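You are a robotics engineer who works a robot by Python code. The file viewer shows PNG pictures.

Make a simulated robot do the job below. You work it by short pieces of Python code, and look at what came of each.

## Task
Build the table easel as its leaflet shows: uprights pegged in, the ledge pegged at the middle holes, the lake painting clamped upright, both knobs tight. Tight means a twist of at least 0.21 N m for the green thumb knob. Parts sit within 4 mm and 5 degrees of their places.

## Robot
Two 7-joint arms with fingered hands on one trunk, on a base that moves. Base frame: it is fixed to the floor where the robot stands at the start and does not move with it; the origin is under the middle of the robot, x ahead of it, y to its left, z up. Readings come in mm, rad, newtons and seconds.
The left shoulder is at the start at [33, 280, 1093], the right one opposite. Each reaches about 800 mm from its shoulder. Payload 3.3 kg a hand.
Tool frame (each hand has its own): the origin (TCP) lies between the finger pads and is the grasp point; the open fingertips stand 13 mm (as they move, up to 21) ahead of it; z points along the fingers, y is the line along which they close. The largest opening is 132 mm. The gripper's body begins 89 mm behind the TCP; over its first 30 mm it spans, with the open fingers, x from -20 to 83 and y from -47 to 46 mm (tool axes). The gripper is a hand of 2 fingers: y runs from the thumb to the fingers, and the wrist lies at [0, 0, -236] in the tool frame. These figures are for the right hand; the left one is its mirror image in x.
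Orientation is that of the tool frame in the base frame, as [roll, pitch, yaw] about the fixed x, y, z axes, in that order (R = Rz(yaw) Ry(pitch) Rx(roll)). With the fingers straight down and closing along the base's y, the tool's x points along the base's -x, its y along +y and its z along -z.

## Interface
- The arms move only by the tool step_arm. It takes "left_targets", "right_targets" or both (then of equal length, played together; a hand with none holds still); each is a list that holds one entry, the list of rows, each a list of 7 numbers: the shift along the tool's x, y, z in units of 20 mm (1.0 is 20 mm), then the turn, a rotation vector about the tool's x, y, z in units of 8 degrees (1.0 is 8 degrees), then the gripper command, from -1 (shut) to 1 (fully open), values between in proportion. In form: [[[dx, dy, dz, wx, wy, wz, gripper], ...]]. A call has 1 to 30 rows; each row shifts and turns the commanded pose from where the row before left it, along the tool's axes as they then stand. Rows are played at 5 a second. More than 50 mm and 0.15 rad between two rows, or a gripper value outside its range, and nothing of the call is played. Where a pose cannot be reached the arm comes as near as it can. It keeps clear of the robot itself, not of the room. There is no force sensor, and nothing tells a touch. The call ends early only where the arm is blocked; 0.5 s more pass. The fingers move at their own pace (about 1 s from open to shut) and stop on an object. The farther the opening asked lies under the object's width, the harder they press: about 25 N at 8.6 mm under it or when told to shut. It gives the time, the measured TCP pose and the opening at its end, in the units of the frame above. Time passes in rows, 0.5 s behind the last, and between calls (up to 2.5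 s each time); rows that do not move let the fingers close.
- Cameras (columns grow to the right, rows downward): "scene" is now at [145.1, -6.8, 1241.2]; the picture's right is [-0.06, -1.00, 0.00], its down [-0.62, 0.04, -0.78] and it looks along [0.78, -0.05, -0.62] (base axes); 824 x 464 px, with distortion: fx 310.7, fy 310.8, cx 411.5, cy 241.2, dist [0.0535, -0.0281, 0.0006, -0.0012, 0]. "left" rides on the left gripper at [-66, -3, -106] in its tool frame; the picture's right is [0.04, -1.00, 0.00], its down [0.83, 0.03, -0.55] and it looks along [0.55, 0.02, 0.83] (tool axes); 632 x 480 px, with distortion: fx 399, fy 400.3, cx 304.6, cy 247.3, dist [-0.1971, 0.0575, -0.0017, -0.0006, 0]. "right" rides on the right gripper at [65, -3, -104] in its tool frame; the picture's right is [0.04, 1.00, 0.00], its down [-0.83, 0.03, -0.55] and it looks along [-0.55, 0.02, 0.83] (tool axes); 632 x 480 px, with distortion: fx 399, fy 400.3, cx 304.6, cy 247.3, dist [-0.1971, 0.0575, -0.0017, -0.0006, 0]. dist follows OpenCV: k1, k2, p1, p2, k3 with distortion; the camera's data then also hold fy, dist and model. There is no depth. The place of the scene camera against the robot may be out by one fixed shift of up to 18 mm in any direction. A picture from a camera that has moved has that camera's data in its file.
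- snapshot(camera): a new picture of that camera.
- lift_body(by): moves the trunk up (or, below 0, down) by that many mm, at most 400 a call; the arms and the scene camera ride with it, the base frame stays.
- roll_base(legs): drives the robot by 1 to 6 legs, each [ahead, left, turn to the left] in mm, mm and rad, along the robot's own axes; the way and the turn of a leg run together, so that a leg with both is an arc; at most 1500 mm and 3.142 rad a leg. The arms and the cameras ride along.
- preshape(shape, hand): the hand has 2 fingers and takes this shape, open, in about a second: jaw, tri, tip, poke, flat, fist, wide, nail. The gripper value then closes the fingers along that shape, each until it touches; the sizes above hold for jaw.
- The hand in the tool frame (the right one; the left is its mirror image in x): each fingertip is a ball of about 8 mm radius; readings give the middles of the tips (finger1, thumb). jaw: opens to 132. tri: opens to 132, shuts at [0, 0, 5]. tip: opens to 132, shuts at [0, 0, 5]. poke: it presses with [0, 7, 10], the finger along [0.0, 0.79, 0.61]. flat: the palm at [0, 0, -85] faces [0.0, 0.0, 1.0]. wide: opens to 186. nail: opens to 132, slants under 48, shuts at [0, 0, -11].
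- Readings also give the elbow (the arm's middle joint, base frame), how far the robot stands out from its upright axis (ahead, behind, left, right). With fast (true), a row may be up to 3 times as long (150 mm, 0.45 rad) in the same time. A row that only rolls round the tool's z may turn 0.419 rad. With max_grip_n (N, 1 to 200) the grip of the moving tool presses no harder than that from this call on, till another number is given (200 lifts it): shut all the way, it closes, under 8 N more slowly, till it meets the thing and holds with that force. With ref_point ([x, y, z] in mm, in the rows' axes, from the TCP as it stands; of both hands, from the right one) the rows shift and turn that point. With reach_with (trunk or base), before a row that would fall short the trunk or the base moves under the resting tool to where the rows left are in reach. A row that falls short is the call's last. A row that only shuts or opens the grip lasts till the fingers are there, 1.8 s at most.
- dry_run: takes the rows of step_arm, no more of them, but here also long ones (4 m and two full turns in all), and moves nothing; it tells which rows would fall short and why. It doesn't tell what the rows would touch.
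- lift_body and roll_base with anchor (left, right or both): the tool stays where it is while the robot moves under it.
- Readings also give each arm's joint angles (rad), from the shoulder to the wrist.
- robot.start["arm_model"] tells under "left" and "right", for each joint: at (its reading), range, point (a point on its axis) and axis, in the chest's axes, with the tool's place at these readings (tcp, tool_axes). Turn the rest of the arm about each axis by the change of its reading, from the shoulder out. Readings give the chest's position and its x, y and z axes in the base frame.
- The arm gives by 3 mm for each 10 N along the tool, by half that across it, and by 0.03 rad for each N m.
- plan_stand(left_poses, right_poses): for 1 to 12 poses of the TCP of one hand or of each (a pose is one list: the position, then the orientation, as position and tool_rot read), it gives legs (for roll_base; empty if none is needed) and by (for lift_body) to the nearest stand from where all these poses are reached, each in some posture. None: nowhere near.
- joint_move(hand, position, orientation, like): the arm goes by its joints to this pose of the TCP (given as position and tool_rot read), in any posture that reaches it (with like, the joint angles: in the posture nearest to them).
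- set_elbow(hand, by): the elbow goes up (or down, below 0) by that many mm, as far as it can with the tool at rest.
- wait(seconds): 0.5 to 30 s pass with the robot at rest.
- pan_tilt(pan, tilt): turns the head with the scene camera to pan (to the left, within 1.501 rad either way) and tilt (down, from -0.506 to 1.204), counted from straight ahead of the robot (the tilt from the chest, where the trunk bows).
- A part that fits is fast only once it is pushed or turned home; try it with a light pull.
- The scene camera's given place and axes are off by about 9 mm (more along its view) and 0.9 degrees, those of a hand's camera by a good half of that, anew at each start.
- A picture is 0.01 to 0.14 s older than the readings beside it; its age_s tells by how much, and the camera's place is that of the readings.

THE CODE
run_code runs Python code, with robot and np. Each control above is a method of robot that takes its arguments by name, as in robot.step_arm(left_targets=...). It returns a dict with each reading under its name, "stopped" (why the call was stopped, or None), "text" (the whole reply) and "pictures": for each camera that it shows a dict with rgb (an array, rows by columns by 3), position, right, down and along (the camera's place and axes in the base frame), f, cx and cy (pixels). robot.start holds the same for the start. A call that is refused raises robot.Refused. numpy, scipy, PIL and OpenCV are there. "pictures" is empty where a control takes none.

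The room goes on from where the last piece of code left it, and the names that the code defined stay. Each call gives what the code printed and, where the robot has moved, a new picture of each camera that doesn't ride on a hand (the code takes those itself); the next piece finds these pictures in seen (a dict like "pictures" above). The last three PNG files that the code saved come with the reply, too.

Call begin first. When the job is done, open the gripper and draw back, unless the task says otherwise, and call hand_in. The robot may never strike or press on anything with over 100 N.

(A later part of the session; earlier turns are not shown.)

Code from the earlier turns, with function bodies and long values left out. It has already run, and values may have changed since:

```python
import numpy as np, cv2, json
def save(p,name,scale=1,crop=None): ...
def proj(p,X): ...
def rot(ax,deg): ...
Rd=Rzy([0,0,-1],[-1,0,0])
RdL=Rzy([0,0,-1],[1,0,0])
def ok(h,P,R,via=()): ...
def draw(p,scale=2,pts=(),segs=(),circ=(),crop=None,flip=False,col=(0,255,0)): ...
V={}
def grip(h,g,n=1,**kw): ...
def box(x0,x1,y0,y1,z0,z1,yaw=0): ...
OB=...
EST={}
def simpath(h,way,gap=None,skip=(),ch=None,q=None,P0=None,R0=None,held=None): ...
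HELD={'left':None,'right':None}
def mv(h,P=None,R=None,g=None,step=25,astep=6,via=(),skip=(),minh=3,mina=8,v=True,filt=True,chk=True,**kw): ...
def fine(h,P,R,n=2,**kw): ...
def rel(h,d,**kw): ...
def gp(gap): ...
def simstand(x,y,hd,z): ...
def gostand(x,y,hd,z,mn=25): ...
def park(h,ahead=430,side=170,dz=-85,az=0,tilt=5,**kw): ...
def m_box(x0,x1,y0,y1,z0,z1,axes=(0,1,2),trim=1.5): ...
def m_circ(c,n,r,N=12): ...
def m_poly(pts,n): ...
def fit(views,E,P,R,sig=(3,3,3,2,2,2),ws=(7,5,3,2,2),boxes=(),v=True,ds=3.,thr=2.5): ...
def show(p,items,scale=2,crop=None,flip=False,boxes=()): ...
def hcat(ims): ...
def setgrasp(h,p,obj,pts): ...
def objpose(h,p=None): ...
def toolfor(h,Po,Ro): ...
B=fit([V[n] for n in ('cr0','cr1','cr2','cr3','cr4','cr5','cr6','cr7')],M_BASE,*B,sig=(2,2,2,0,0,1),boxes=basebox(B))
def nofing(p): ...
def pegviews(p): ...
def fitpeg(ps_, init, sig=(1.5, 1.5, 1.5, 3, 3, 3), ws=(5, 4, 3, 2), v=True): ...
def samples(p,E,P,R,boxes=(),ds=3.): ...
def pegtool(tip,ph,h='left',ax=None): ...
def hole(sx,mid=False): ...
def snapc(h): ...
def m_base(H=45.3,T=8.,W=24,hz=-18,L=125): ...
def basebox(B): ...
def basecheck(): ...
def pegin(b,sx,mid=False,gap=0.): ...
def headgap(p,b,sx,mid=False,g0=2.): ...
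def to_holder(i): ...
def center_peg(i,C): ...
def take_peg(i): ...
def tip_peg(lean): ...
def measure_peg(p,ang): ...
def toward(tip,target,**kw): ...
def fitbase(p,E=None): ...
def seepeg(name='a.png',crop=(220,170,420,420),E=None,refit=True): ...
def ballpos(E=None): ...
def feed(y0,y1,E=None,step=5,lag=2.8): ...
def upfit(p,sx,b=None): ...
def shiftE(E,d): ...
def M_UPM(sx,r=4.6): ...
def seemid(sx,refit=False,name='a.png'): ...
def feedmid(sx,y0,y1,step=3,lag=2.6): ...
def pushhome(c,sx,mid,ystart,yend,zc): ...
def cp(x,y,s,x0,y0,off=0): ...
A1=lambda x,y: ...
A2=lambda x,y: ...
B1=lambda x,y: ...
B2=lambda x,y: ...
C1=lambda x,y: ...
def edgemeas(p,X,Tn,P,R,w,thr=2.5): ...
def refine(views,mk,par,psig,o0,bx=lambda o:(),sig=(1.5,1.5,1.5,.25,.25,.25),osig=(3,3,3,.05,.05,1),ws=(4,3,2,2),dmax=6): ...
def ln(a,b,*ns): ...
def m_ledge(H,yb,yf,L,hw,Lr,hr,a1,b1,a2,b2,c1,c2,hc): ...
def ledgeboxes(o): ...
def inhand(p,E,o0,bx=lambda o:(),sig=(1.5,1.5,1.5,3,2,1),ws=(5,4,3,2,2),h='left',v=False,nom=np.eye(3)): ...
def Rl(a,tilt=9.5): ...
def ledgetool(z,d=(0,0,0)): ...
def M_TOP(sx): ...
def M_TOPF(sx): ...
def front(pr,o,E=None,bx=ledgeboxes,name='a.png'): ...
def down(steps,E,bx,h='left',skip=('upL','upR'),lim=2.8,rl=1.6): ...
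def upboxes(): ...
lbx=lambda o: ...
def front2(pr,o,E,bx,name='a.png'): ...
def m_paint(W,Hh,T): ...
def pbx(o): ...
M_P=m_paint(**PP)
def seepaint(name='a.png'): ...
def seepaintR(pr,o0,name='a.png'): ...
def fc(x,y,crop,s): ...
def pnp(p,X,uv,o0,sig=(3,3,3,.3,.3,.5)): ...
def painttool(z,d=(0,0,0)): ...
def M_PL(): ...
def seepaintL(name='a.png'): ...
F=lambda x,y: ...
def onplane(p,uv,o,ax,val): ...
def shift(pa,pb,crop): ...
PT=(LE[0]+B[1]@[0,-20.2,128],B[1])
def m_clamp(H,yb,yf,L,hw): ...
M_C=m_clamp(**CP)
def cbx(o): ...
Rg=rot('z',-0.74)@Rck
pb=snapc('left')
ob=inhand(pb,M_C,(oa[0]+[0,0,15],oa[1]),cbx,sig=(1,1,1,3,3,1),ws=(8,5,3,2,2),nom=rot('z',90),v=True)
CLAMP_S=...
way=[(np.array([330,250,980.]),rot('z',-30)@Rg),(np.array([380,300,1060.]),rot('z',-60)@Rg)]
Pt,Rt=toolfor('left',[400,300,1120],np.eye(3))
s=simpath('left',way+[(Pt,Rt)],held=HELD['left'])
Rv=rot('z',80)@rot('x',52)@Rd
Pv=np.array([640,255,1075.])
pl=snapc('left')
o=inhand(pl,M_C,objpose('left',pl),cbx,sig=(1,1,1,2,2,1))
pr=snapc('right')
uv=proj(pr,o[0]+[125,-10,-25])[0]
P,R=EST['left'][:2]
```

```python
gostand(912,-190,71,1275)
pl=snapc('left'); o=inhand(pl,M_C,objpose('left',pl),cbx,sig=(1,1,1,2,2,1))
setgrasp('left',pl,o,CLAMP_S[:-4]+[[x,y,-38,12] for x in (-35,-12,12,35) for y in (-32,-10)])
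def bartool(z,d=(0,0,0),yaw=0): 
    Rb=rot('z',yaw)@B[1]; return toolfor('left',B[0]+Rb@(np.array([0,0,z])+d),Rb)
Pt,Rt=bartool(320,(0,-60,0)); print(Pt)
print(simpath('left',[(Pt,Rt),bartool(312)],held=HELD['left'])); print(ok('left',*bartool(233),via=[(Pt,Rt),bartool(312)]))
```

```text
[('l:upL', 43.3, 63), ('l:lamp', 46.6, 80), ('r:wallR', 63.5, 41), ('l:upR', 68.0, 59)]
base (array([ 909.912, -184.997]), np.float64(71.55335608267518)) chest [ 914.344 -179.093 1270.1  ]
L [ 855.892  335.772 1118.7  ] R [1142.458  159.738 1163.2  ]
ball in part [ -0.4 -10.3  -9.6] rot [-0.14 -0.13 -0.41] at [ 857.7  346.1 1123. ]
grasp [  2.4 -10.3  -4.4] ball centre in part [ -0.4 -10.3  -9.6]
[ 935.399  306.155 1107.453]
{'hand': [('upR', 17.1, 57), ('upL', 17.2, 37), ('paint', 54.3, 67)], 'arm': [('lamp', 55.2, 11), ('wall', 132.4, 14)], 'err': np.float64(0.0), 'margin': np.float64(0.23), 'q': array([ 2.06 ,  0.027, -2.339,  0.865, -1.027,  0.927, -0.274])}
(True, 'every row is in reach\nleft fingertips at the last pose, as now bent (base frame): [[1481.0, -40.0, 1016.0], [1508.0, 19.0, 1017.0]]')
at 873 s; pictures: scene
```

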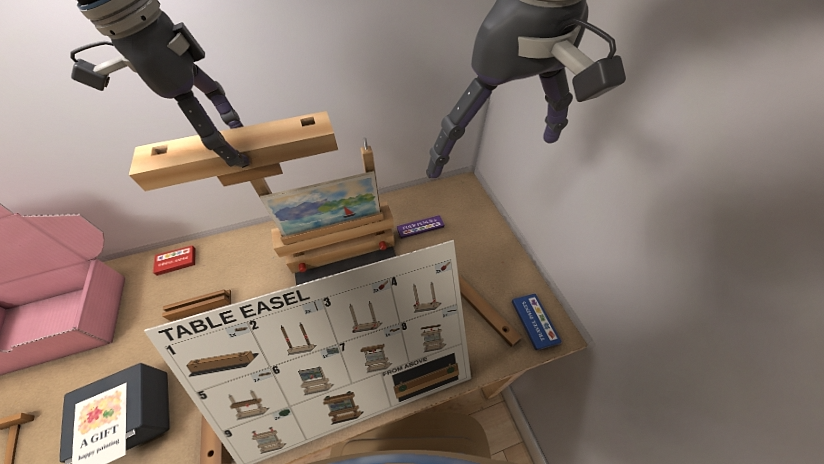

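```python
def M_T2(sx):
    E=m_box(-9,9,-9,9,205,238,axes=(2,))+m_poly([[-9,-9,239.5],[9,-9,239.5],[9,9,239.5],[-9,9,239.5]],[0,0,1])+m_poly([[-7,-7,244],[7,-7,244],[7,7,244],[-7,7,244]],[0,0,1])+m_circ([0,0,266],[0,0,1],2.0,8)
    return shiftE(E,[sx*95,0,0])
TV=[]
for d in ((-90,-75,0),(0,-75,0)):
    Pt,Rt=bartool(322,d); fine('left',Pt,Rt,n=1,step=15); TV.append(snapc('left'))
ims=[]
for p in TV:
    o=inhand(p,M_C,objpose('left',p),cbx,sig=(1,1,1,2,2,1))
    ims.append(show(p,[(M_T2(-1)+M_T2(1),*B),(M_P,*PT),(M_C,*o)],2.2,boxes=cbx(o)+pbx(PT),crop=(300,0,632,480)))
save(hcat(ims),'a.png')
```

```text
left at [ 845.6  292.  1109.6] dev [ 0.3 -0.1  0.1] [-4. -0. -2.] gap 50.0 q [ 2.24  0.52 -2.08  1.66 -1.13  0.58 -0.08] arm [('lamp', 65.3, 12)]
left at [ 934.   293.2 1109.7] dev [-1.3  2.   0.2] [ 0. -3. -2.] gap 50.0 q [ 2.16  0.25 -2.03  1.42 -1.11  0.61 -0.01] arm [('lamp', 70.3, 12)]
picture pose - reading [ 0.7 -1.6 -0.4]
ball in part [ -0.4 -10.3  -9.5] rot [-0.43 -0.22 -0.7 ] at [ 847.6  302.  1114.4]
ball in part [ -0.8 -10.3  -9.4] rot [ 0.17 -0.28 -0.78] at [ 936.6  301.8 1113.9]
at 878 s; pictures: scene, a.png
```

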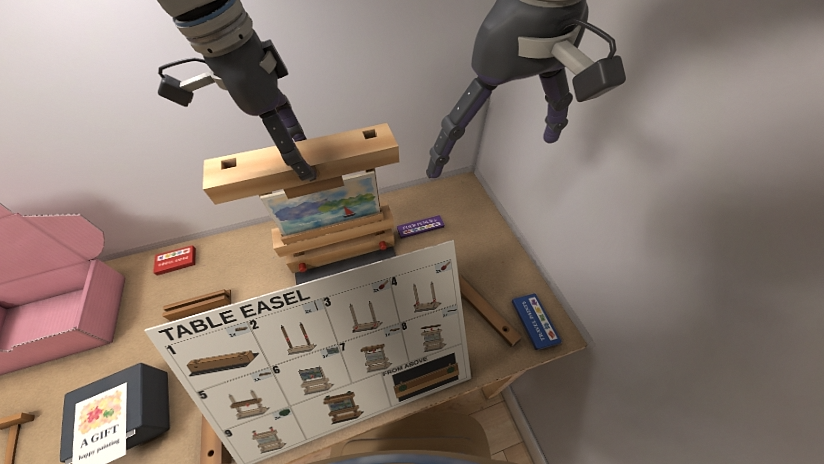

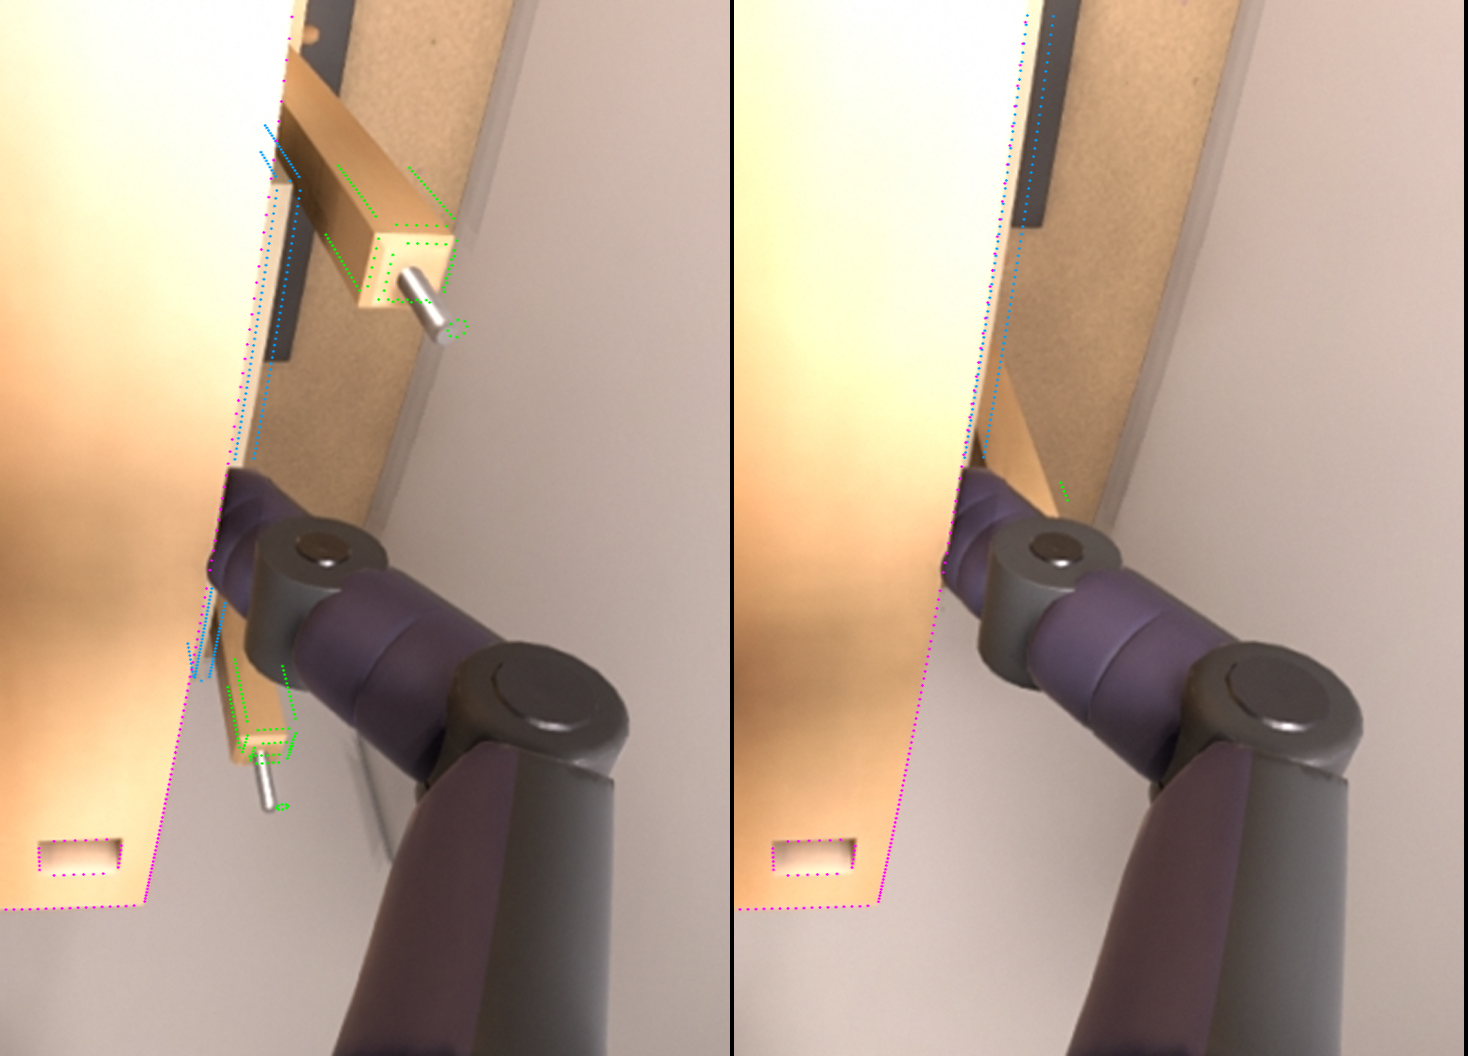

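```python
p=TV[0]; o=objpose('left',p); q=dict(p); q['occ']=np.c_[p['occ'][:,:3],p['occ'][:,3]-5]
tops=[]
for sx,d in ((-1,[1.5,-2,0]),(1,[1.5,-4,0])):
    t=fit([q],M_T2(sx),B[0]+d,B[1],sig=(2,2,.7,0,0,0),ws=(4,3,2,2),boxes=cbx(o)); tops.append(t); print(sx,(t[0]-B[0]).round(1))
save(hcat([show(q,[(M_T2(-1),*tops[0])],6,boxes=cbx(o),crop=(430,60,530,170)),show(q,[(M_T2(1),*tops[1])],6,boxes=cbx(o),crop=(370,280,470,390))]),'b.png')
dm=(tops[0][0]+tops[1][0])/2-B[0]; yw=np.degrees((tops[1][0][1]-tops[0][0][1])/190); print(dm,yw)
Pt,Rt=bartool(303,(0.5,dm[1],0),yw); fine('left',Pt,Rt,n=2,step=10,via=[(Pt+[0,0,15],Rt)])
mv('right',[975,212,1068],rot('z',12)@rot('x',44)@Rd)
pl=snapc('left'); o=inhand(pl,M_C,objpose('left',pl),cbx,sig=(1,1,1,2,2,1))
pr=snapc('right'); save(show(pr,[(M_C,*o),(M_T2(-1),*tops[0]),(M_T2(1),*tops[1])],3,flip=True,crop=(80,130,500,400),boxes=cbx(o)),'a.png')
```

```text
fit P [939.58 375.4  791.93] d [ 0.49  0.97 -0.21] rot [ 0.  0. -0.] n 63 med 0.26 sd [0.33 0.3  0.58 0.   0.   0.  ]
-1 [ 2.  -1.  -0.2]
fit P [939.85 373.16 792.15] d [0.76 0.73 0.01] rot [-0.  0.  0.] n 63 med 0.26 sd [1.09 0.3  0.56 0.   0.   0.  ]
1 [ 2.3 -3.3  0. ]
[ 2.124 -2.152 -0.1  ] -0.6774162660193884
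left at [ 934.4  363.8 1090.2] dev [-2.  -0.2 -0.3] [-3.  5. -3.] gap 50.0 q [ 2.06  0.06 -2.28  0.93 -1.05  0.86 -0.28] arm [('lamp', 81.4, 11)]
right at [ 976.6  212.  1067. ] dev [ 1.6  0.  -1. ] [-4.  1. -3.] gap 130.7 q [ 2.12 -0.19 -1.91  1.96 -1.01 -0.44  1.63] arm [('wallR', 125.3, 2)]
ball in part [ -1.  -10.3  -9.3] rot [-0.29  0.03 -1.42] at [ 936.6  373.4 1094. ]
at 885 s; pictures: scene, b.png, a.png
```

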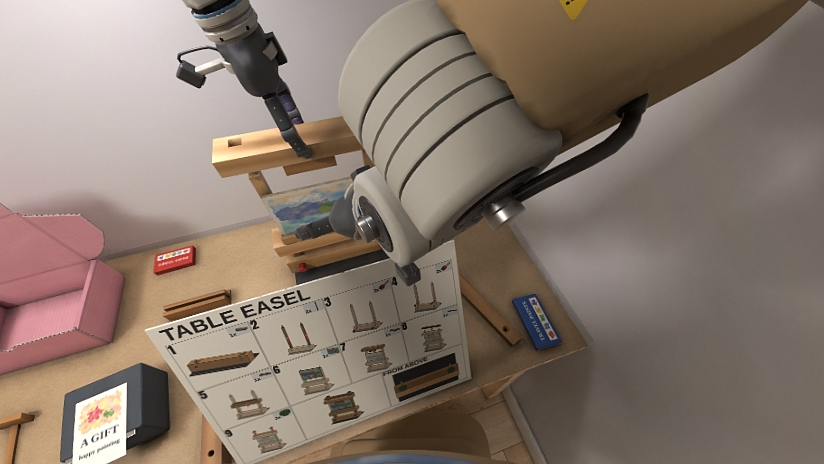

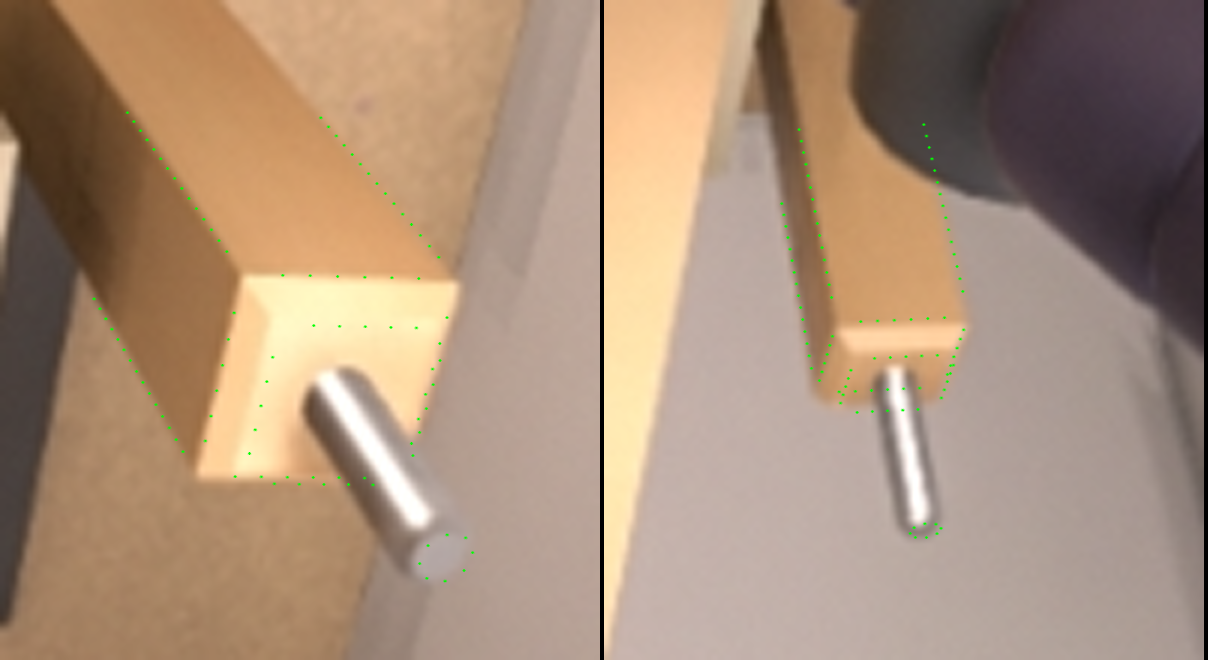

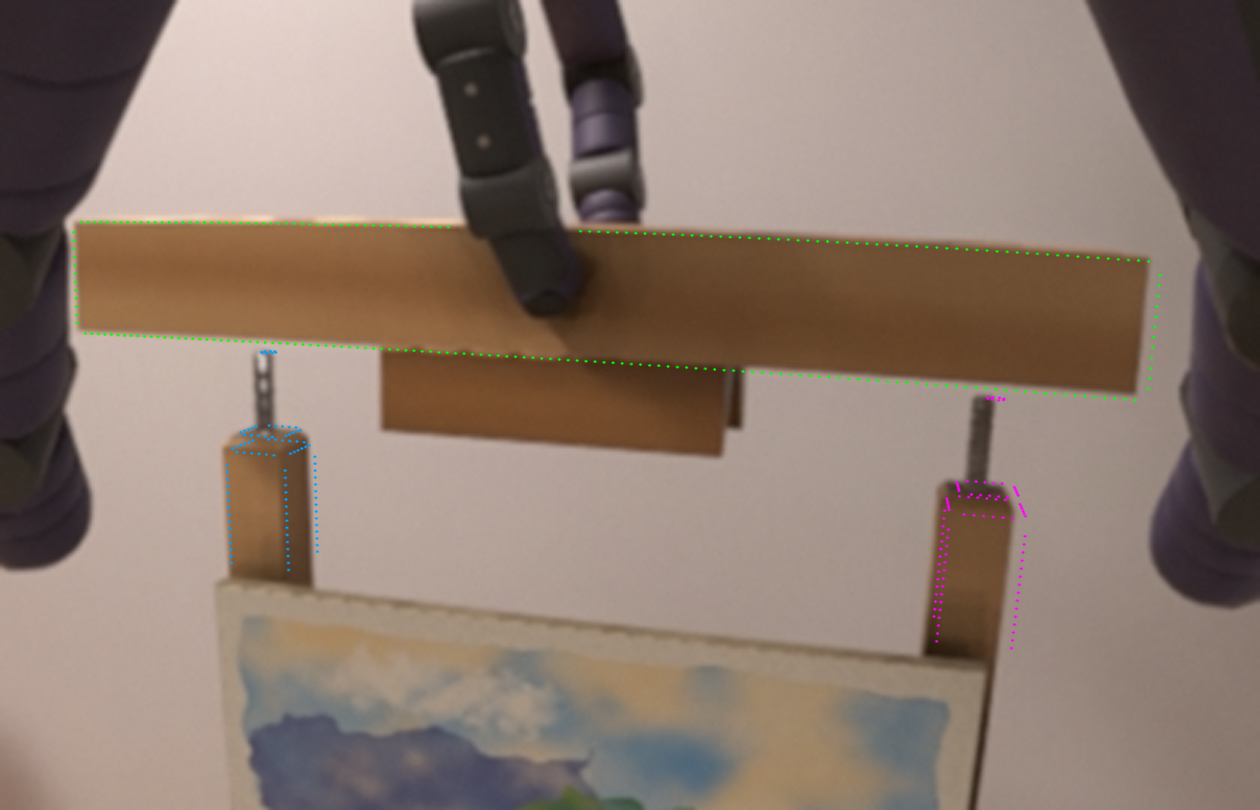

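```python
setgrasp('left',pl,o,CLAMP_S[:-4])
rel('left',[2.0,0.8,0],filt=False,chk=False,v=False)
rel('left',[0,0,-26],step=5,filt=False,skip=['upL','upR','paint'])
pl=snapc('left'); o=inhand(pl,M_C,objpose('left',pl),cbx,sig=(1,1,1,2,2,1))
def ends(pr,o,yf,H,L=125,bx=cbx):
    q=nofing(pr); out=[]
    for sx in (-1,1):
        e=fit([q],[ln([sx*L,yf,-2],[sx*L,yf,-H+2],[0,-1,0])],*o,sig=(4,0,0,0,0,0),ws=(7,4,2),v=False,ds=1.5)
        u=fit([q],shiftE(m_box(-9,9,-9,9,210,237,axes=(2,)),[sx*95,0,0]),B[0]+[0,tops[(sx+1)//2][0][1]-B[0][1],0],B[1],sig=(3,0,0,0,0,0),ws=(5,3,2),boxes=bx(o),v=False,ds=1.5)
        out.append([e[0][0]-B[0][0],u[0][0]-B[0][0]])
    out=np.array(out); print('bar ends',out[:,0].round(1),'uprights',out[:,1].round(1),'bar - uprights',round(out[:,0].mean()-out[:,1].mean(),1))
pr=snapc('right'); ends(pr,o,-39,28)
save(show(pr,[(M_C,*o)],3,flip=True,crop=(80,110,500,380),boxes=cbx(o)),'a.png')
```

```text
grasp [  2.9 -10.2  -4. ] ball centre in part [ -1.  -10.3  -9.3]
left at [ 937.5  363.1 1065.4] dev [-0.3 -1.6  1. ] [-2.  2. -2.] gap 50.0 q [ 2.    0.08 -2.26  0.95 -1.03  0.79 -0.26] arm [('lamp', 98.9, 10)]
ball in part [ -1.  -10.3  -9.3] rot [-0.39  0.04 -1.36] at [ 939.6  373.1 1069.3]
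picture pose - reading [-2.3  1.2  0.5]
bar ends [-0.1  5.4] uprights [-1.  -2.5] bar - uprights 4.4
at 887 s; pictures: scene, a.png
```

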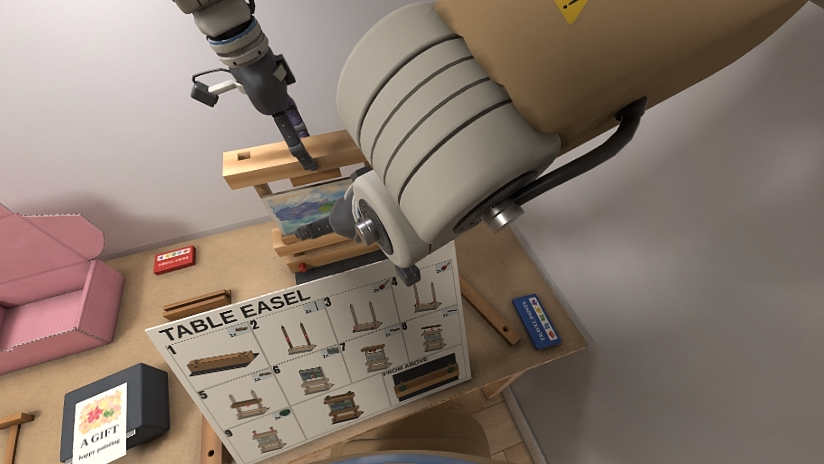

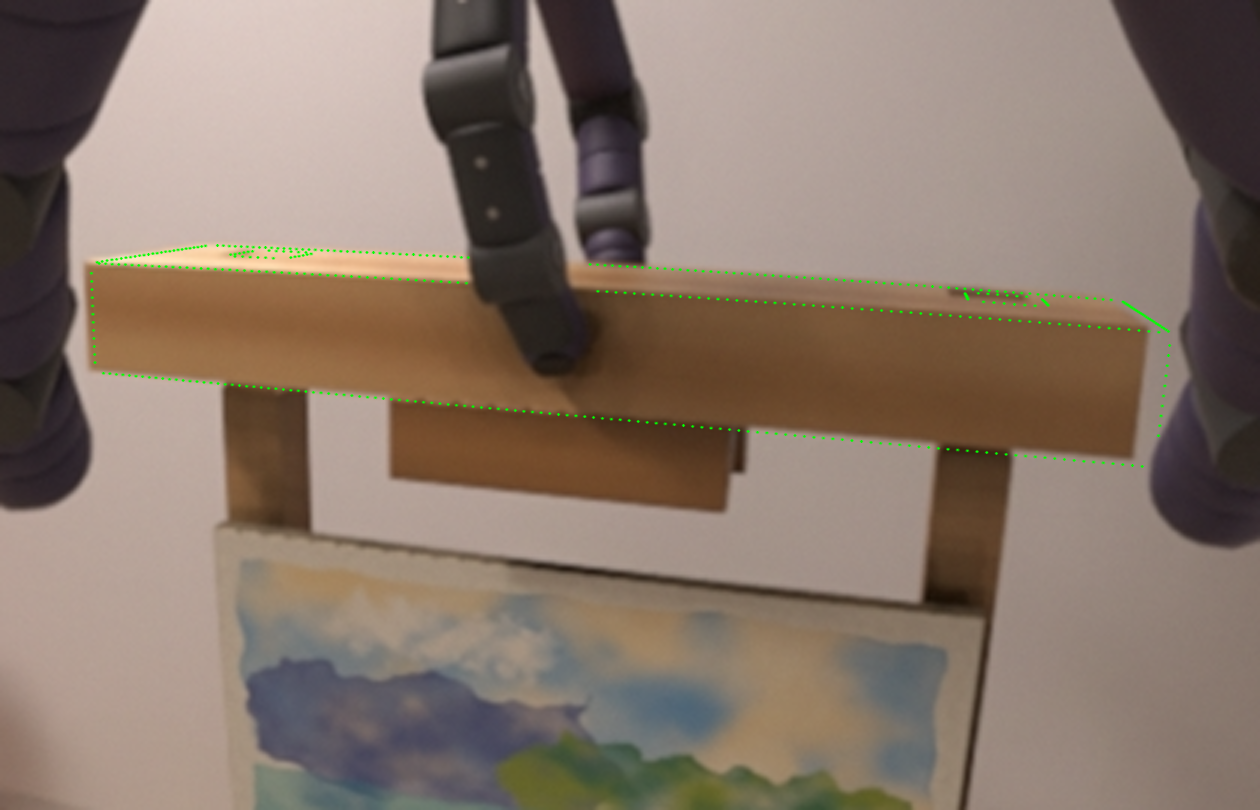

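```python
rel('left',[-0.5,1.0,0],filt=False,chk=False,v=False)
cb2=lambda o: cbx(o)+upboxes()
pl,o=down([3,3,3,3,3,3,3],M_C,cb2,skip=('upL','upR','paint'))
pr=snapc('right'); save(draw(pr,3,flip=True,crop=(80,90,500,360)),'a.png')
```

```text
picture pose - reading [ 1.3 -0.8  0.5]
z 274.1 xy [ 1.6 -1.3] rot [-0.3  0.1 -0.8] | dev [-1.5 -0.   0.1] slip [-0.   0.  -0.1] [-0. -0.  0.] gap 50.0
picture pose - reading [-0.7 -1.   1.9]
z 272.0 xy [ 0.5 -0.9] rot [-0.3  0.1 -0.8] | dev [-0.7  0.6 -0.5] slip [ 0.   0.  -0.1] [-0. -0.  0.] gap 50.0
picture pose - reading [ 1.1  0.2 -0.4]
z 267.4 xy [ 2.  -0.7] rot [-0.4  0.1 -0.8] | dev [-1.  -0.4  0.3] slip [ 0.   0.  -0.1] [-0.1 -0.   0. ] gap 50.0
picture pose - reading [-1.  -0.7  0.1]
z 264.2 xy [ 0.6 -2.2] rot [-0.4  0.1 -0.9] | dev [-0.4 -1.  -0.4] slip [ 0.   0.1 -0.1] [-0.1  0.1  0. ] gap 50.0
picture pose - reading [-1.1 -0.4 -0.3]
z 261.5 xy [-0.5 -0.4] rot [-0.5 -0.3 -0.8] | dev [-1.1  0.3  0.4] slip [-0.2  0.1 -0.1] [-0.2 -0.4 -0. ] gap 50.0
picture pose - reading [ 1.6 -0.9  1. ]
z 258.3 xy [ 0.2 -2.6] rot [-0.5 -0.1 -0.8] | dev [-3.2 -1.4 -1.2] slip [-0.   0.1 -0.1] [-0.2 -0.2  0. ] gap 50.0
picture pose - reading [ 1.4 -0.4 -0.6]
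z 254.5 xy [ 2.  -1.9] rot [-0.5  0.2 -0.8] | dev [-1.1 -1.2 -0.4] slip [-0.1  0.1 -0.1] [-0.2  0.   0. ] gap 50.0
picture pose - reading [-2.3  1.   0.5]
at 892 s; pictures: scene, a.png
```

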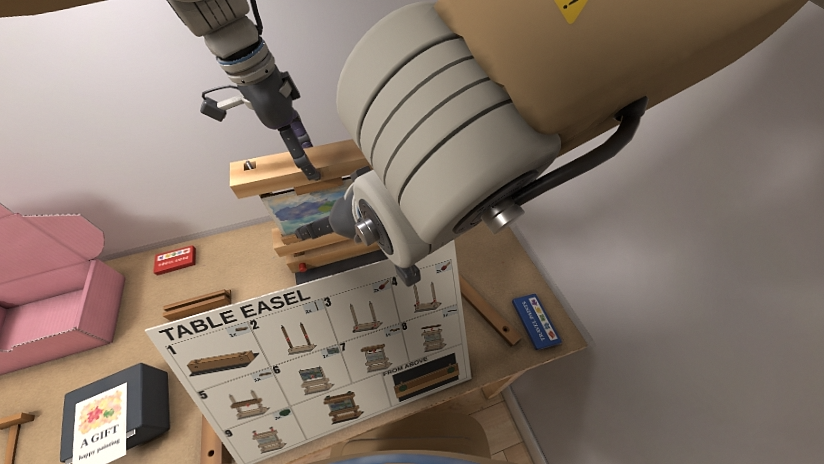

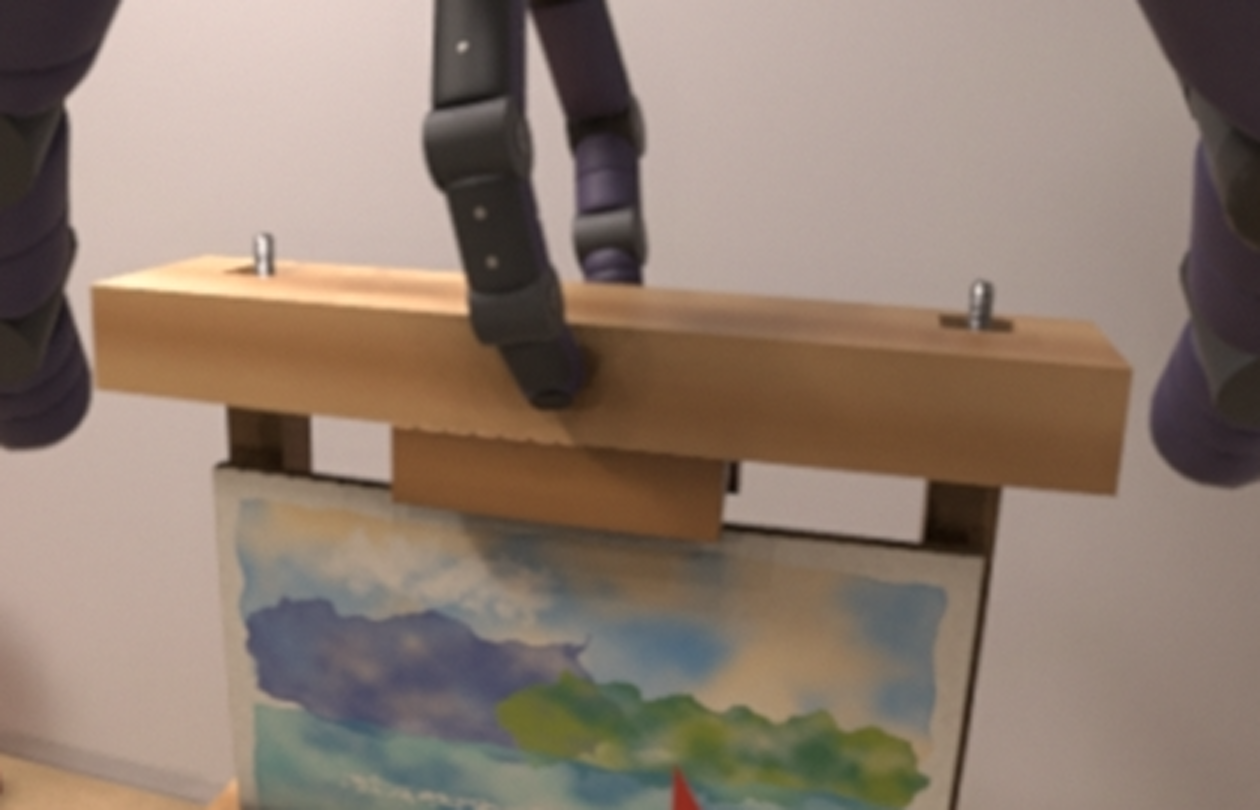

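```python
pl,o=down([4,4,4,3,3,2,2,2,2],M_C,cb2,skip=('upL','upR','paint'),lim=2.2)
pr=snapc('right'); save(draw(pr,3,flip=True,crop=(80,90,500,360)),'a.png')
```

```text
z 252.3 xy [ 1.9 -1.6] rot [-0.4 -0.5 -0.7] | dev [ 0.1 -0.9  0.8] slip [-0.   0.1 -0.1] [-0.1 -0.5  0. ] gap 50.0
picture pose - reading [-0.6  0.3 -2.5]
z 245.7 xy [ 1.3 -1.7] rot [-0.5  0.2 -0.7] | dev [ 0.1 -1.7  0.7] slip [-0.1  0.1 -0.1] [-0.2  0.   0. ] gap 50.0
picture pose - reading [ 2.9 -0.8 -0.2]
z 243.3 xy [ 3.5 -1.9] rot [-0.6  0.1 -0.6] | dev [-1.4 -0.7  0.1] slip [ 0.1  0.1 -0.1] [-0.2  0.   0.1] gap 50.0
picture pose - reading [ 2.1 -2.4  1.9]
z 240.6 xy [ 3.3 -2. ] rot [-0.4  0.  -0.8] | dev [-0.8  0.8 -1.8] slip [ 0.1  0.1 -0.1] [-0.1 -0.   0. ] gap 50.0
z 236.9 xy [ 1.8 -1.3] rot [-0.3  0.1 -0.8] | dev [-0.4 -1.6  0. ] slip [ 0.   0.1 -0.1] [-0.   0.1  0. ] gap 50.0
picture pose - reading [ 1.  -0.  -0.6]
z 236.3 xy [ 2.  -1.5] rot [-0.4  0.2 -0.8] | dev [-0.9 -1.1  1.4] slip [-0.   0.1 -0.1] [-0.1  0.2  0. ] gap 50.0
picture pose - reading [ 0.3 -1.  -1. ]
z 232.4 xy [ 0.8 -0.5] rot [-0.6 -0.1 -0.8] | dev [-1.3  0.9  0. ] slip [-0.1  0.1 -0.2] [-0.2 -0.1  0. ] gap 50.0
picture pose - reading [ 0.9 -0.4 -0.5]
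z 232.2 xy [ 2.5 -2. ] rot [-0.3  0.2 -0.7] | dev [-0.5 -1.2  1. ] slip [0.2 0.1 0.2] [-0.1  0.1  0. ] gap 50.0
picture pose - reading [ 1.  -0.1 -0.6]
z 232.1 xy [ 2.2 -2. ] rot [-0.3  0.1 -0.7] | dev [-0.9 -1.5  2.7] slip [0.2 0.  0.4] [-0.1  0.1  0.1] gap 50.0
STOP
picture pose - reading [-2.2  1.2  0.5]
at 898 s; pictures: scene, a.png
```

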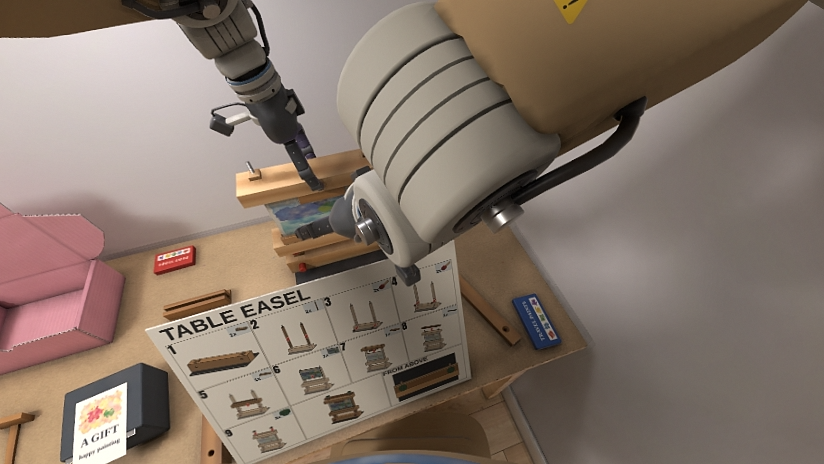

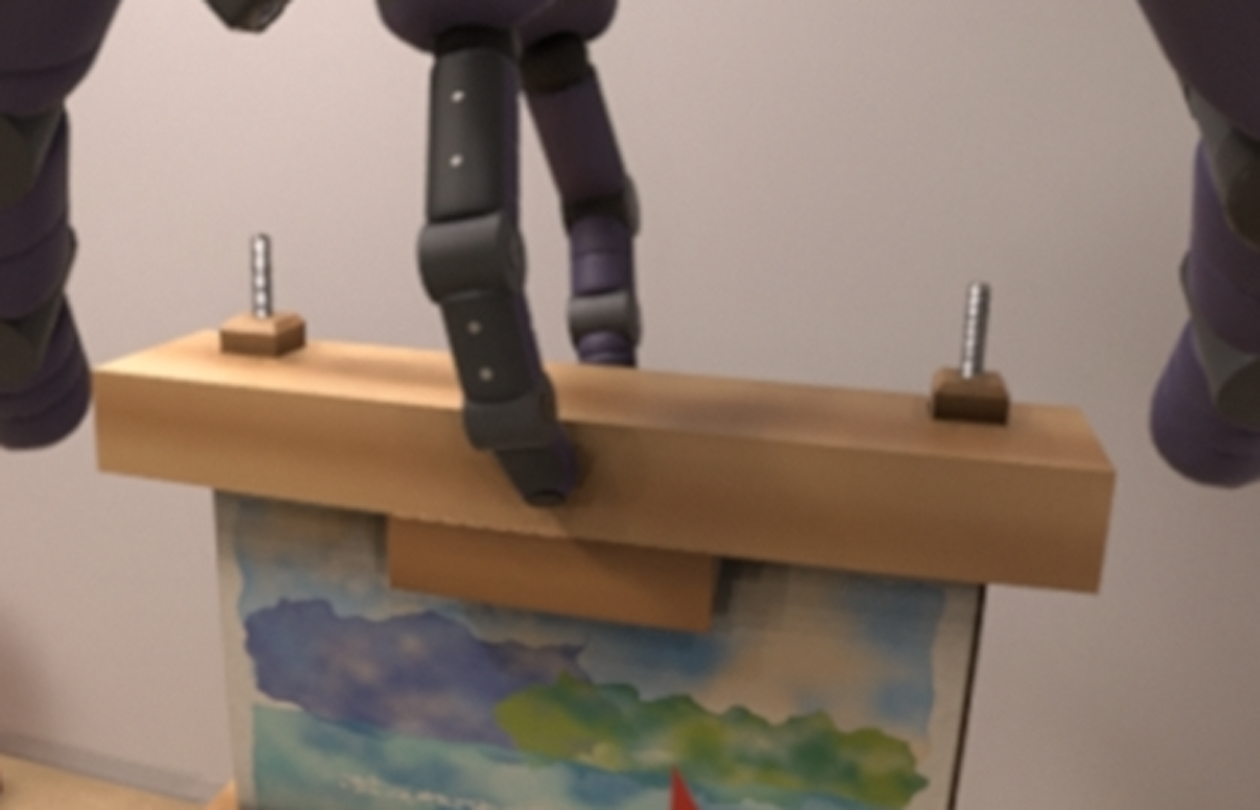

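```python
rel('left',[0,0,2.5],filt=False,chk=False,v=False)
print(grip('left',gp(72))); HELD['left']=None
CE=(B[0]+B[1]@[0.5,-2,232.5],rot('z',-0.7)@B[1]); OB['clamp']=(CE[0]+CE[1]@[0,-11,-14],CE[1],np.array([125.,28,14]))
rel('left',[0,0,70],step=10,minh=-4)
park('right',side=110,ahead=400,dz=-110,az=20)
grip('left',1)
mv('left',[850,290,1110],rot('y',-10)@rot('z',-30)@RdL)
print([k for k in V])
```

```text
73.2
left at [ 936.5  365.5 1090.2] dev [-0.8 -0.2  0.3] [-2.  2. -1.] gap 73.1 q [ 2.05  0.05 -2.28  0.9  -1.06  0.87 -0.29] arm [('lamp', 81.5, 11)]
right at [1139.1  159.9 1163.6] dev [-1.5  0.3  2.9] [12. -0.  3.] gap 130.7 q [ 2.38  0.09 -1.98  1.58 -1.23  0.7   1.11] arm [('wallR', 65.1, 7)]
left at [ 849.7  288.2 1108. ] dev [-0.3 -1.8 -2. ] [ 2. -9. -8.] gap 130.6 q [ 2.17  0.52 -1.95  1.66 -1.25  0.52  0.96] arm [('lamp', 64.2, 12)]
['cr0', 'cr1', 'cr2', 'cr3', 'cr4', 'cr5', 'cr6', 'cr7', 'cr8', 'cl0', 'cl1', 'cl2', 'cl3', 'cl4', 'cl5', 'cl6', 'cl7', 'cl10', 'cl11', 'leaf0', 'leaf1', 'leaf2', 'leaf3', 'leaf4', 'leaf5', 'leaf6', 'v1', 'sc2']
at 909 s; pictures: scene
```

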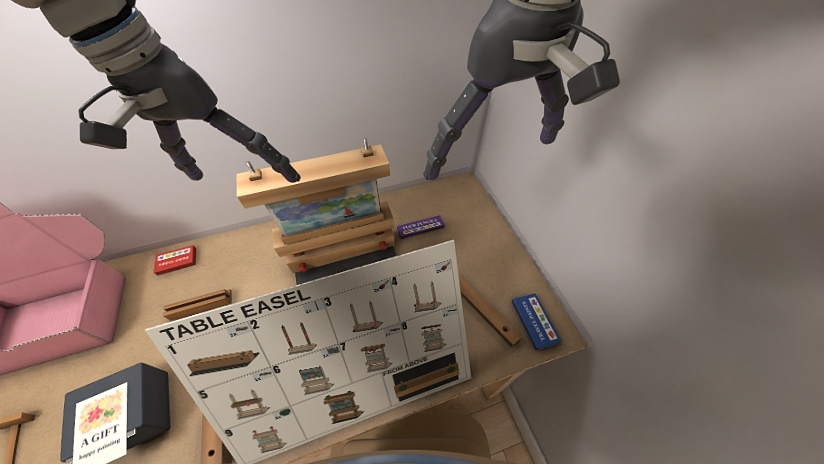

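```python
def grid(ims,cols):
    rows=[hcat(ims[i:i+cols]) for i in range(0,len(ims),cols)]; W=max(r.shape[1] for r in rows)
    return np.vstack([np.pad(r,((0,4),(0,W-r.shape[1]),(0,0))) for r in rows])
save(grid([draw(V[f'leaf{i}'],0.8,flip=True) for i in range(7)],4),'a.png')
capc=np.array([1190,155,750.])
vis=[k for k in V if k.startswith('c') and (capc-V[k]['position'])@V[k]['along']>100 and (lambda u:0<u[0]<632 and 0<u[1]<480)(proj(V[k],capc)[0])]
print(vis)
save(grid([draw(V[k],1,flip=True) for k in vis[:4]],2),'b.png')
```

```text
['cr3', 'cr6', 'cr7', 'cl4', 'cl7']
at 909 s; pictures: b.png
```

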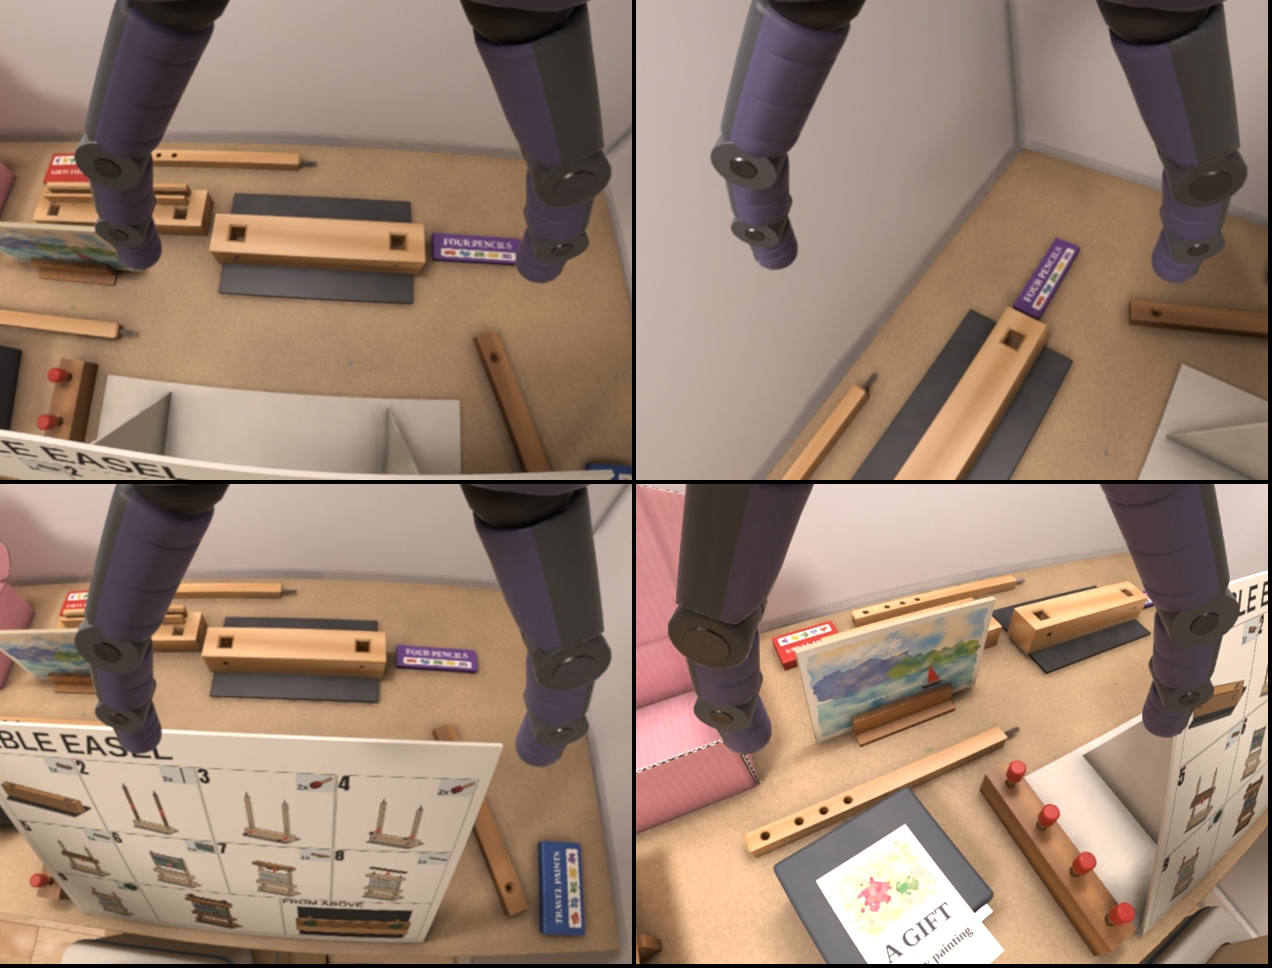

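```python
save(grid([draw(V[f'leaf{i}'],0.6,flip=True) for i in range(7)],4),'c.png')
```

```text
at 909 s; pictures: c.png
```

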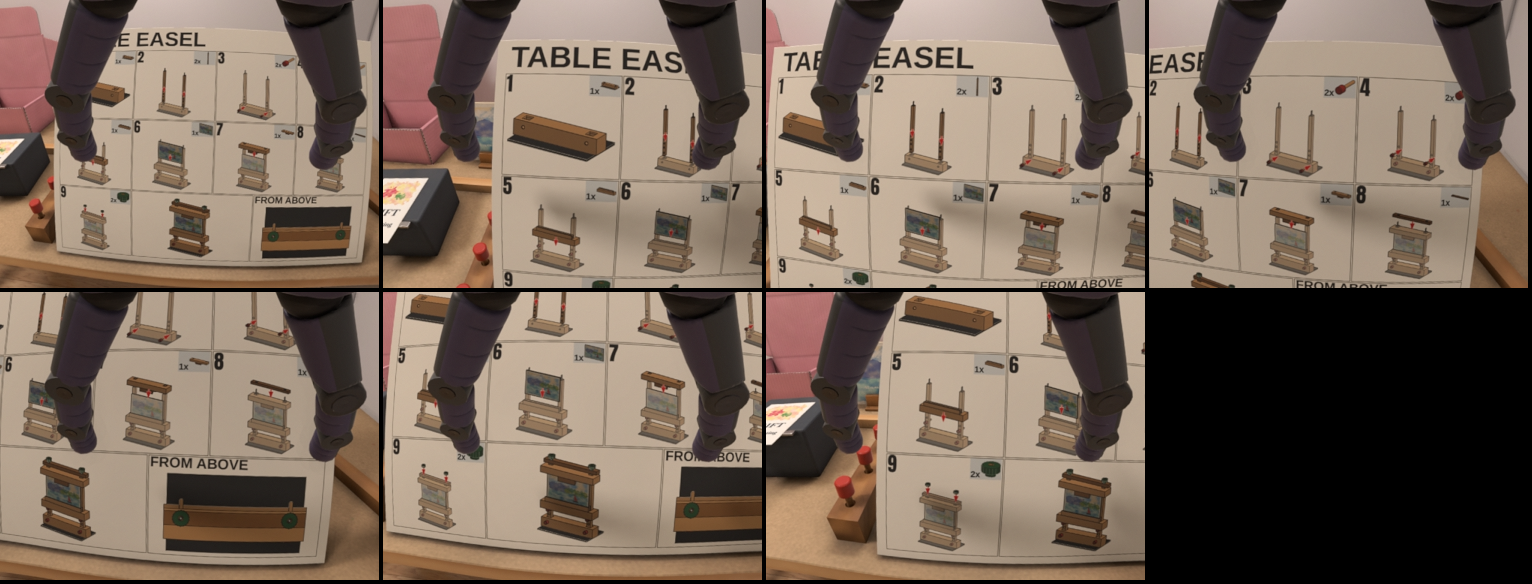

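```python
def fcrop(p,x0,y0,x1,y1,s): return draw(p,s,flip=True,crop=(632-x1,480-y1,632-x0,480-y0))
save(hcat([fcrop(V['leaf3'],385,300,545,470,4.5),fcrop(V['leaf4'],395,130,505,280,5)]),'a.png')
save(hcat([fcrop(V['leaf5'],245,255,385,425,5),fcrop(V['leaf4'],260,300,520,440,3.2)]),'b.png')
```

```text
at 909 s; pictures: a.png, b.png
```

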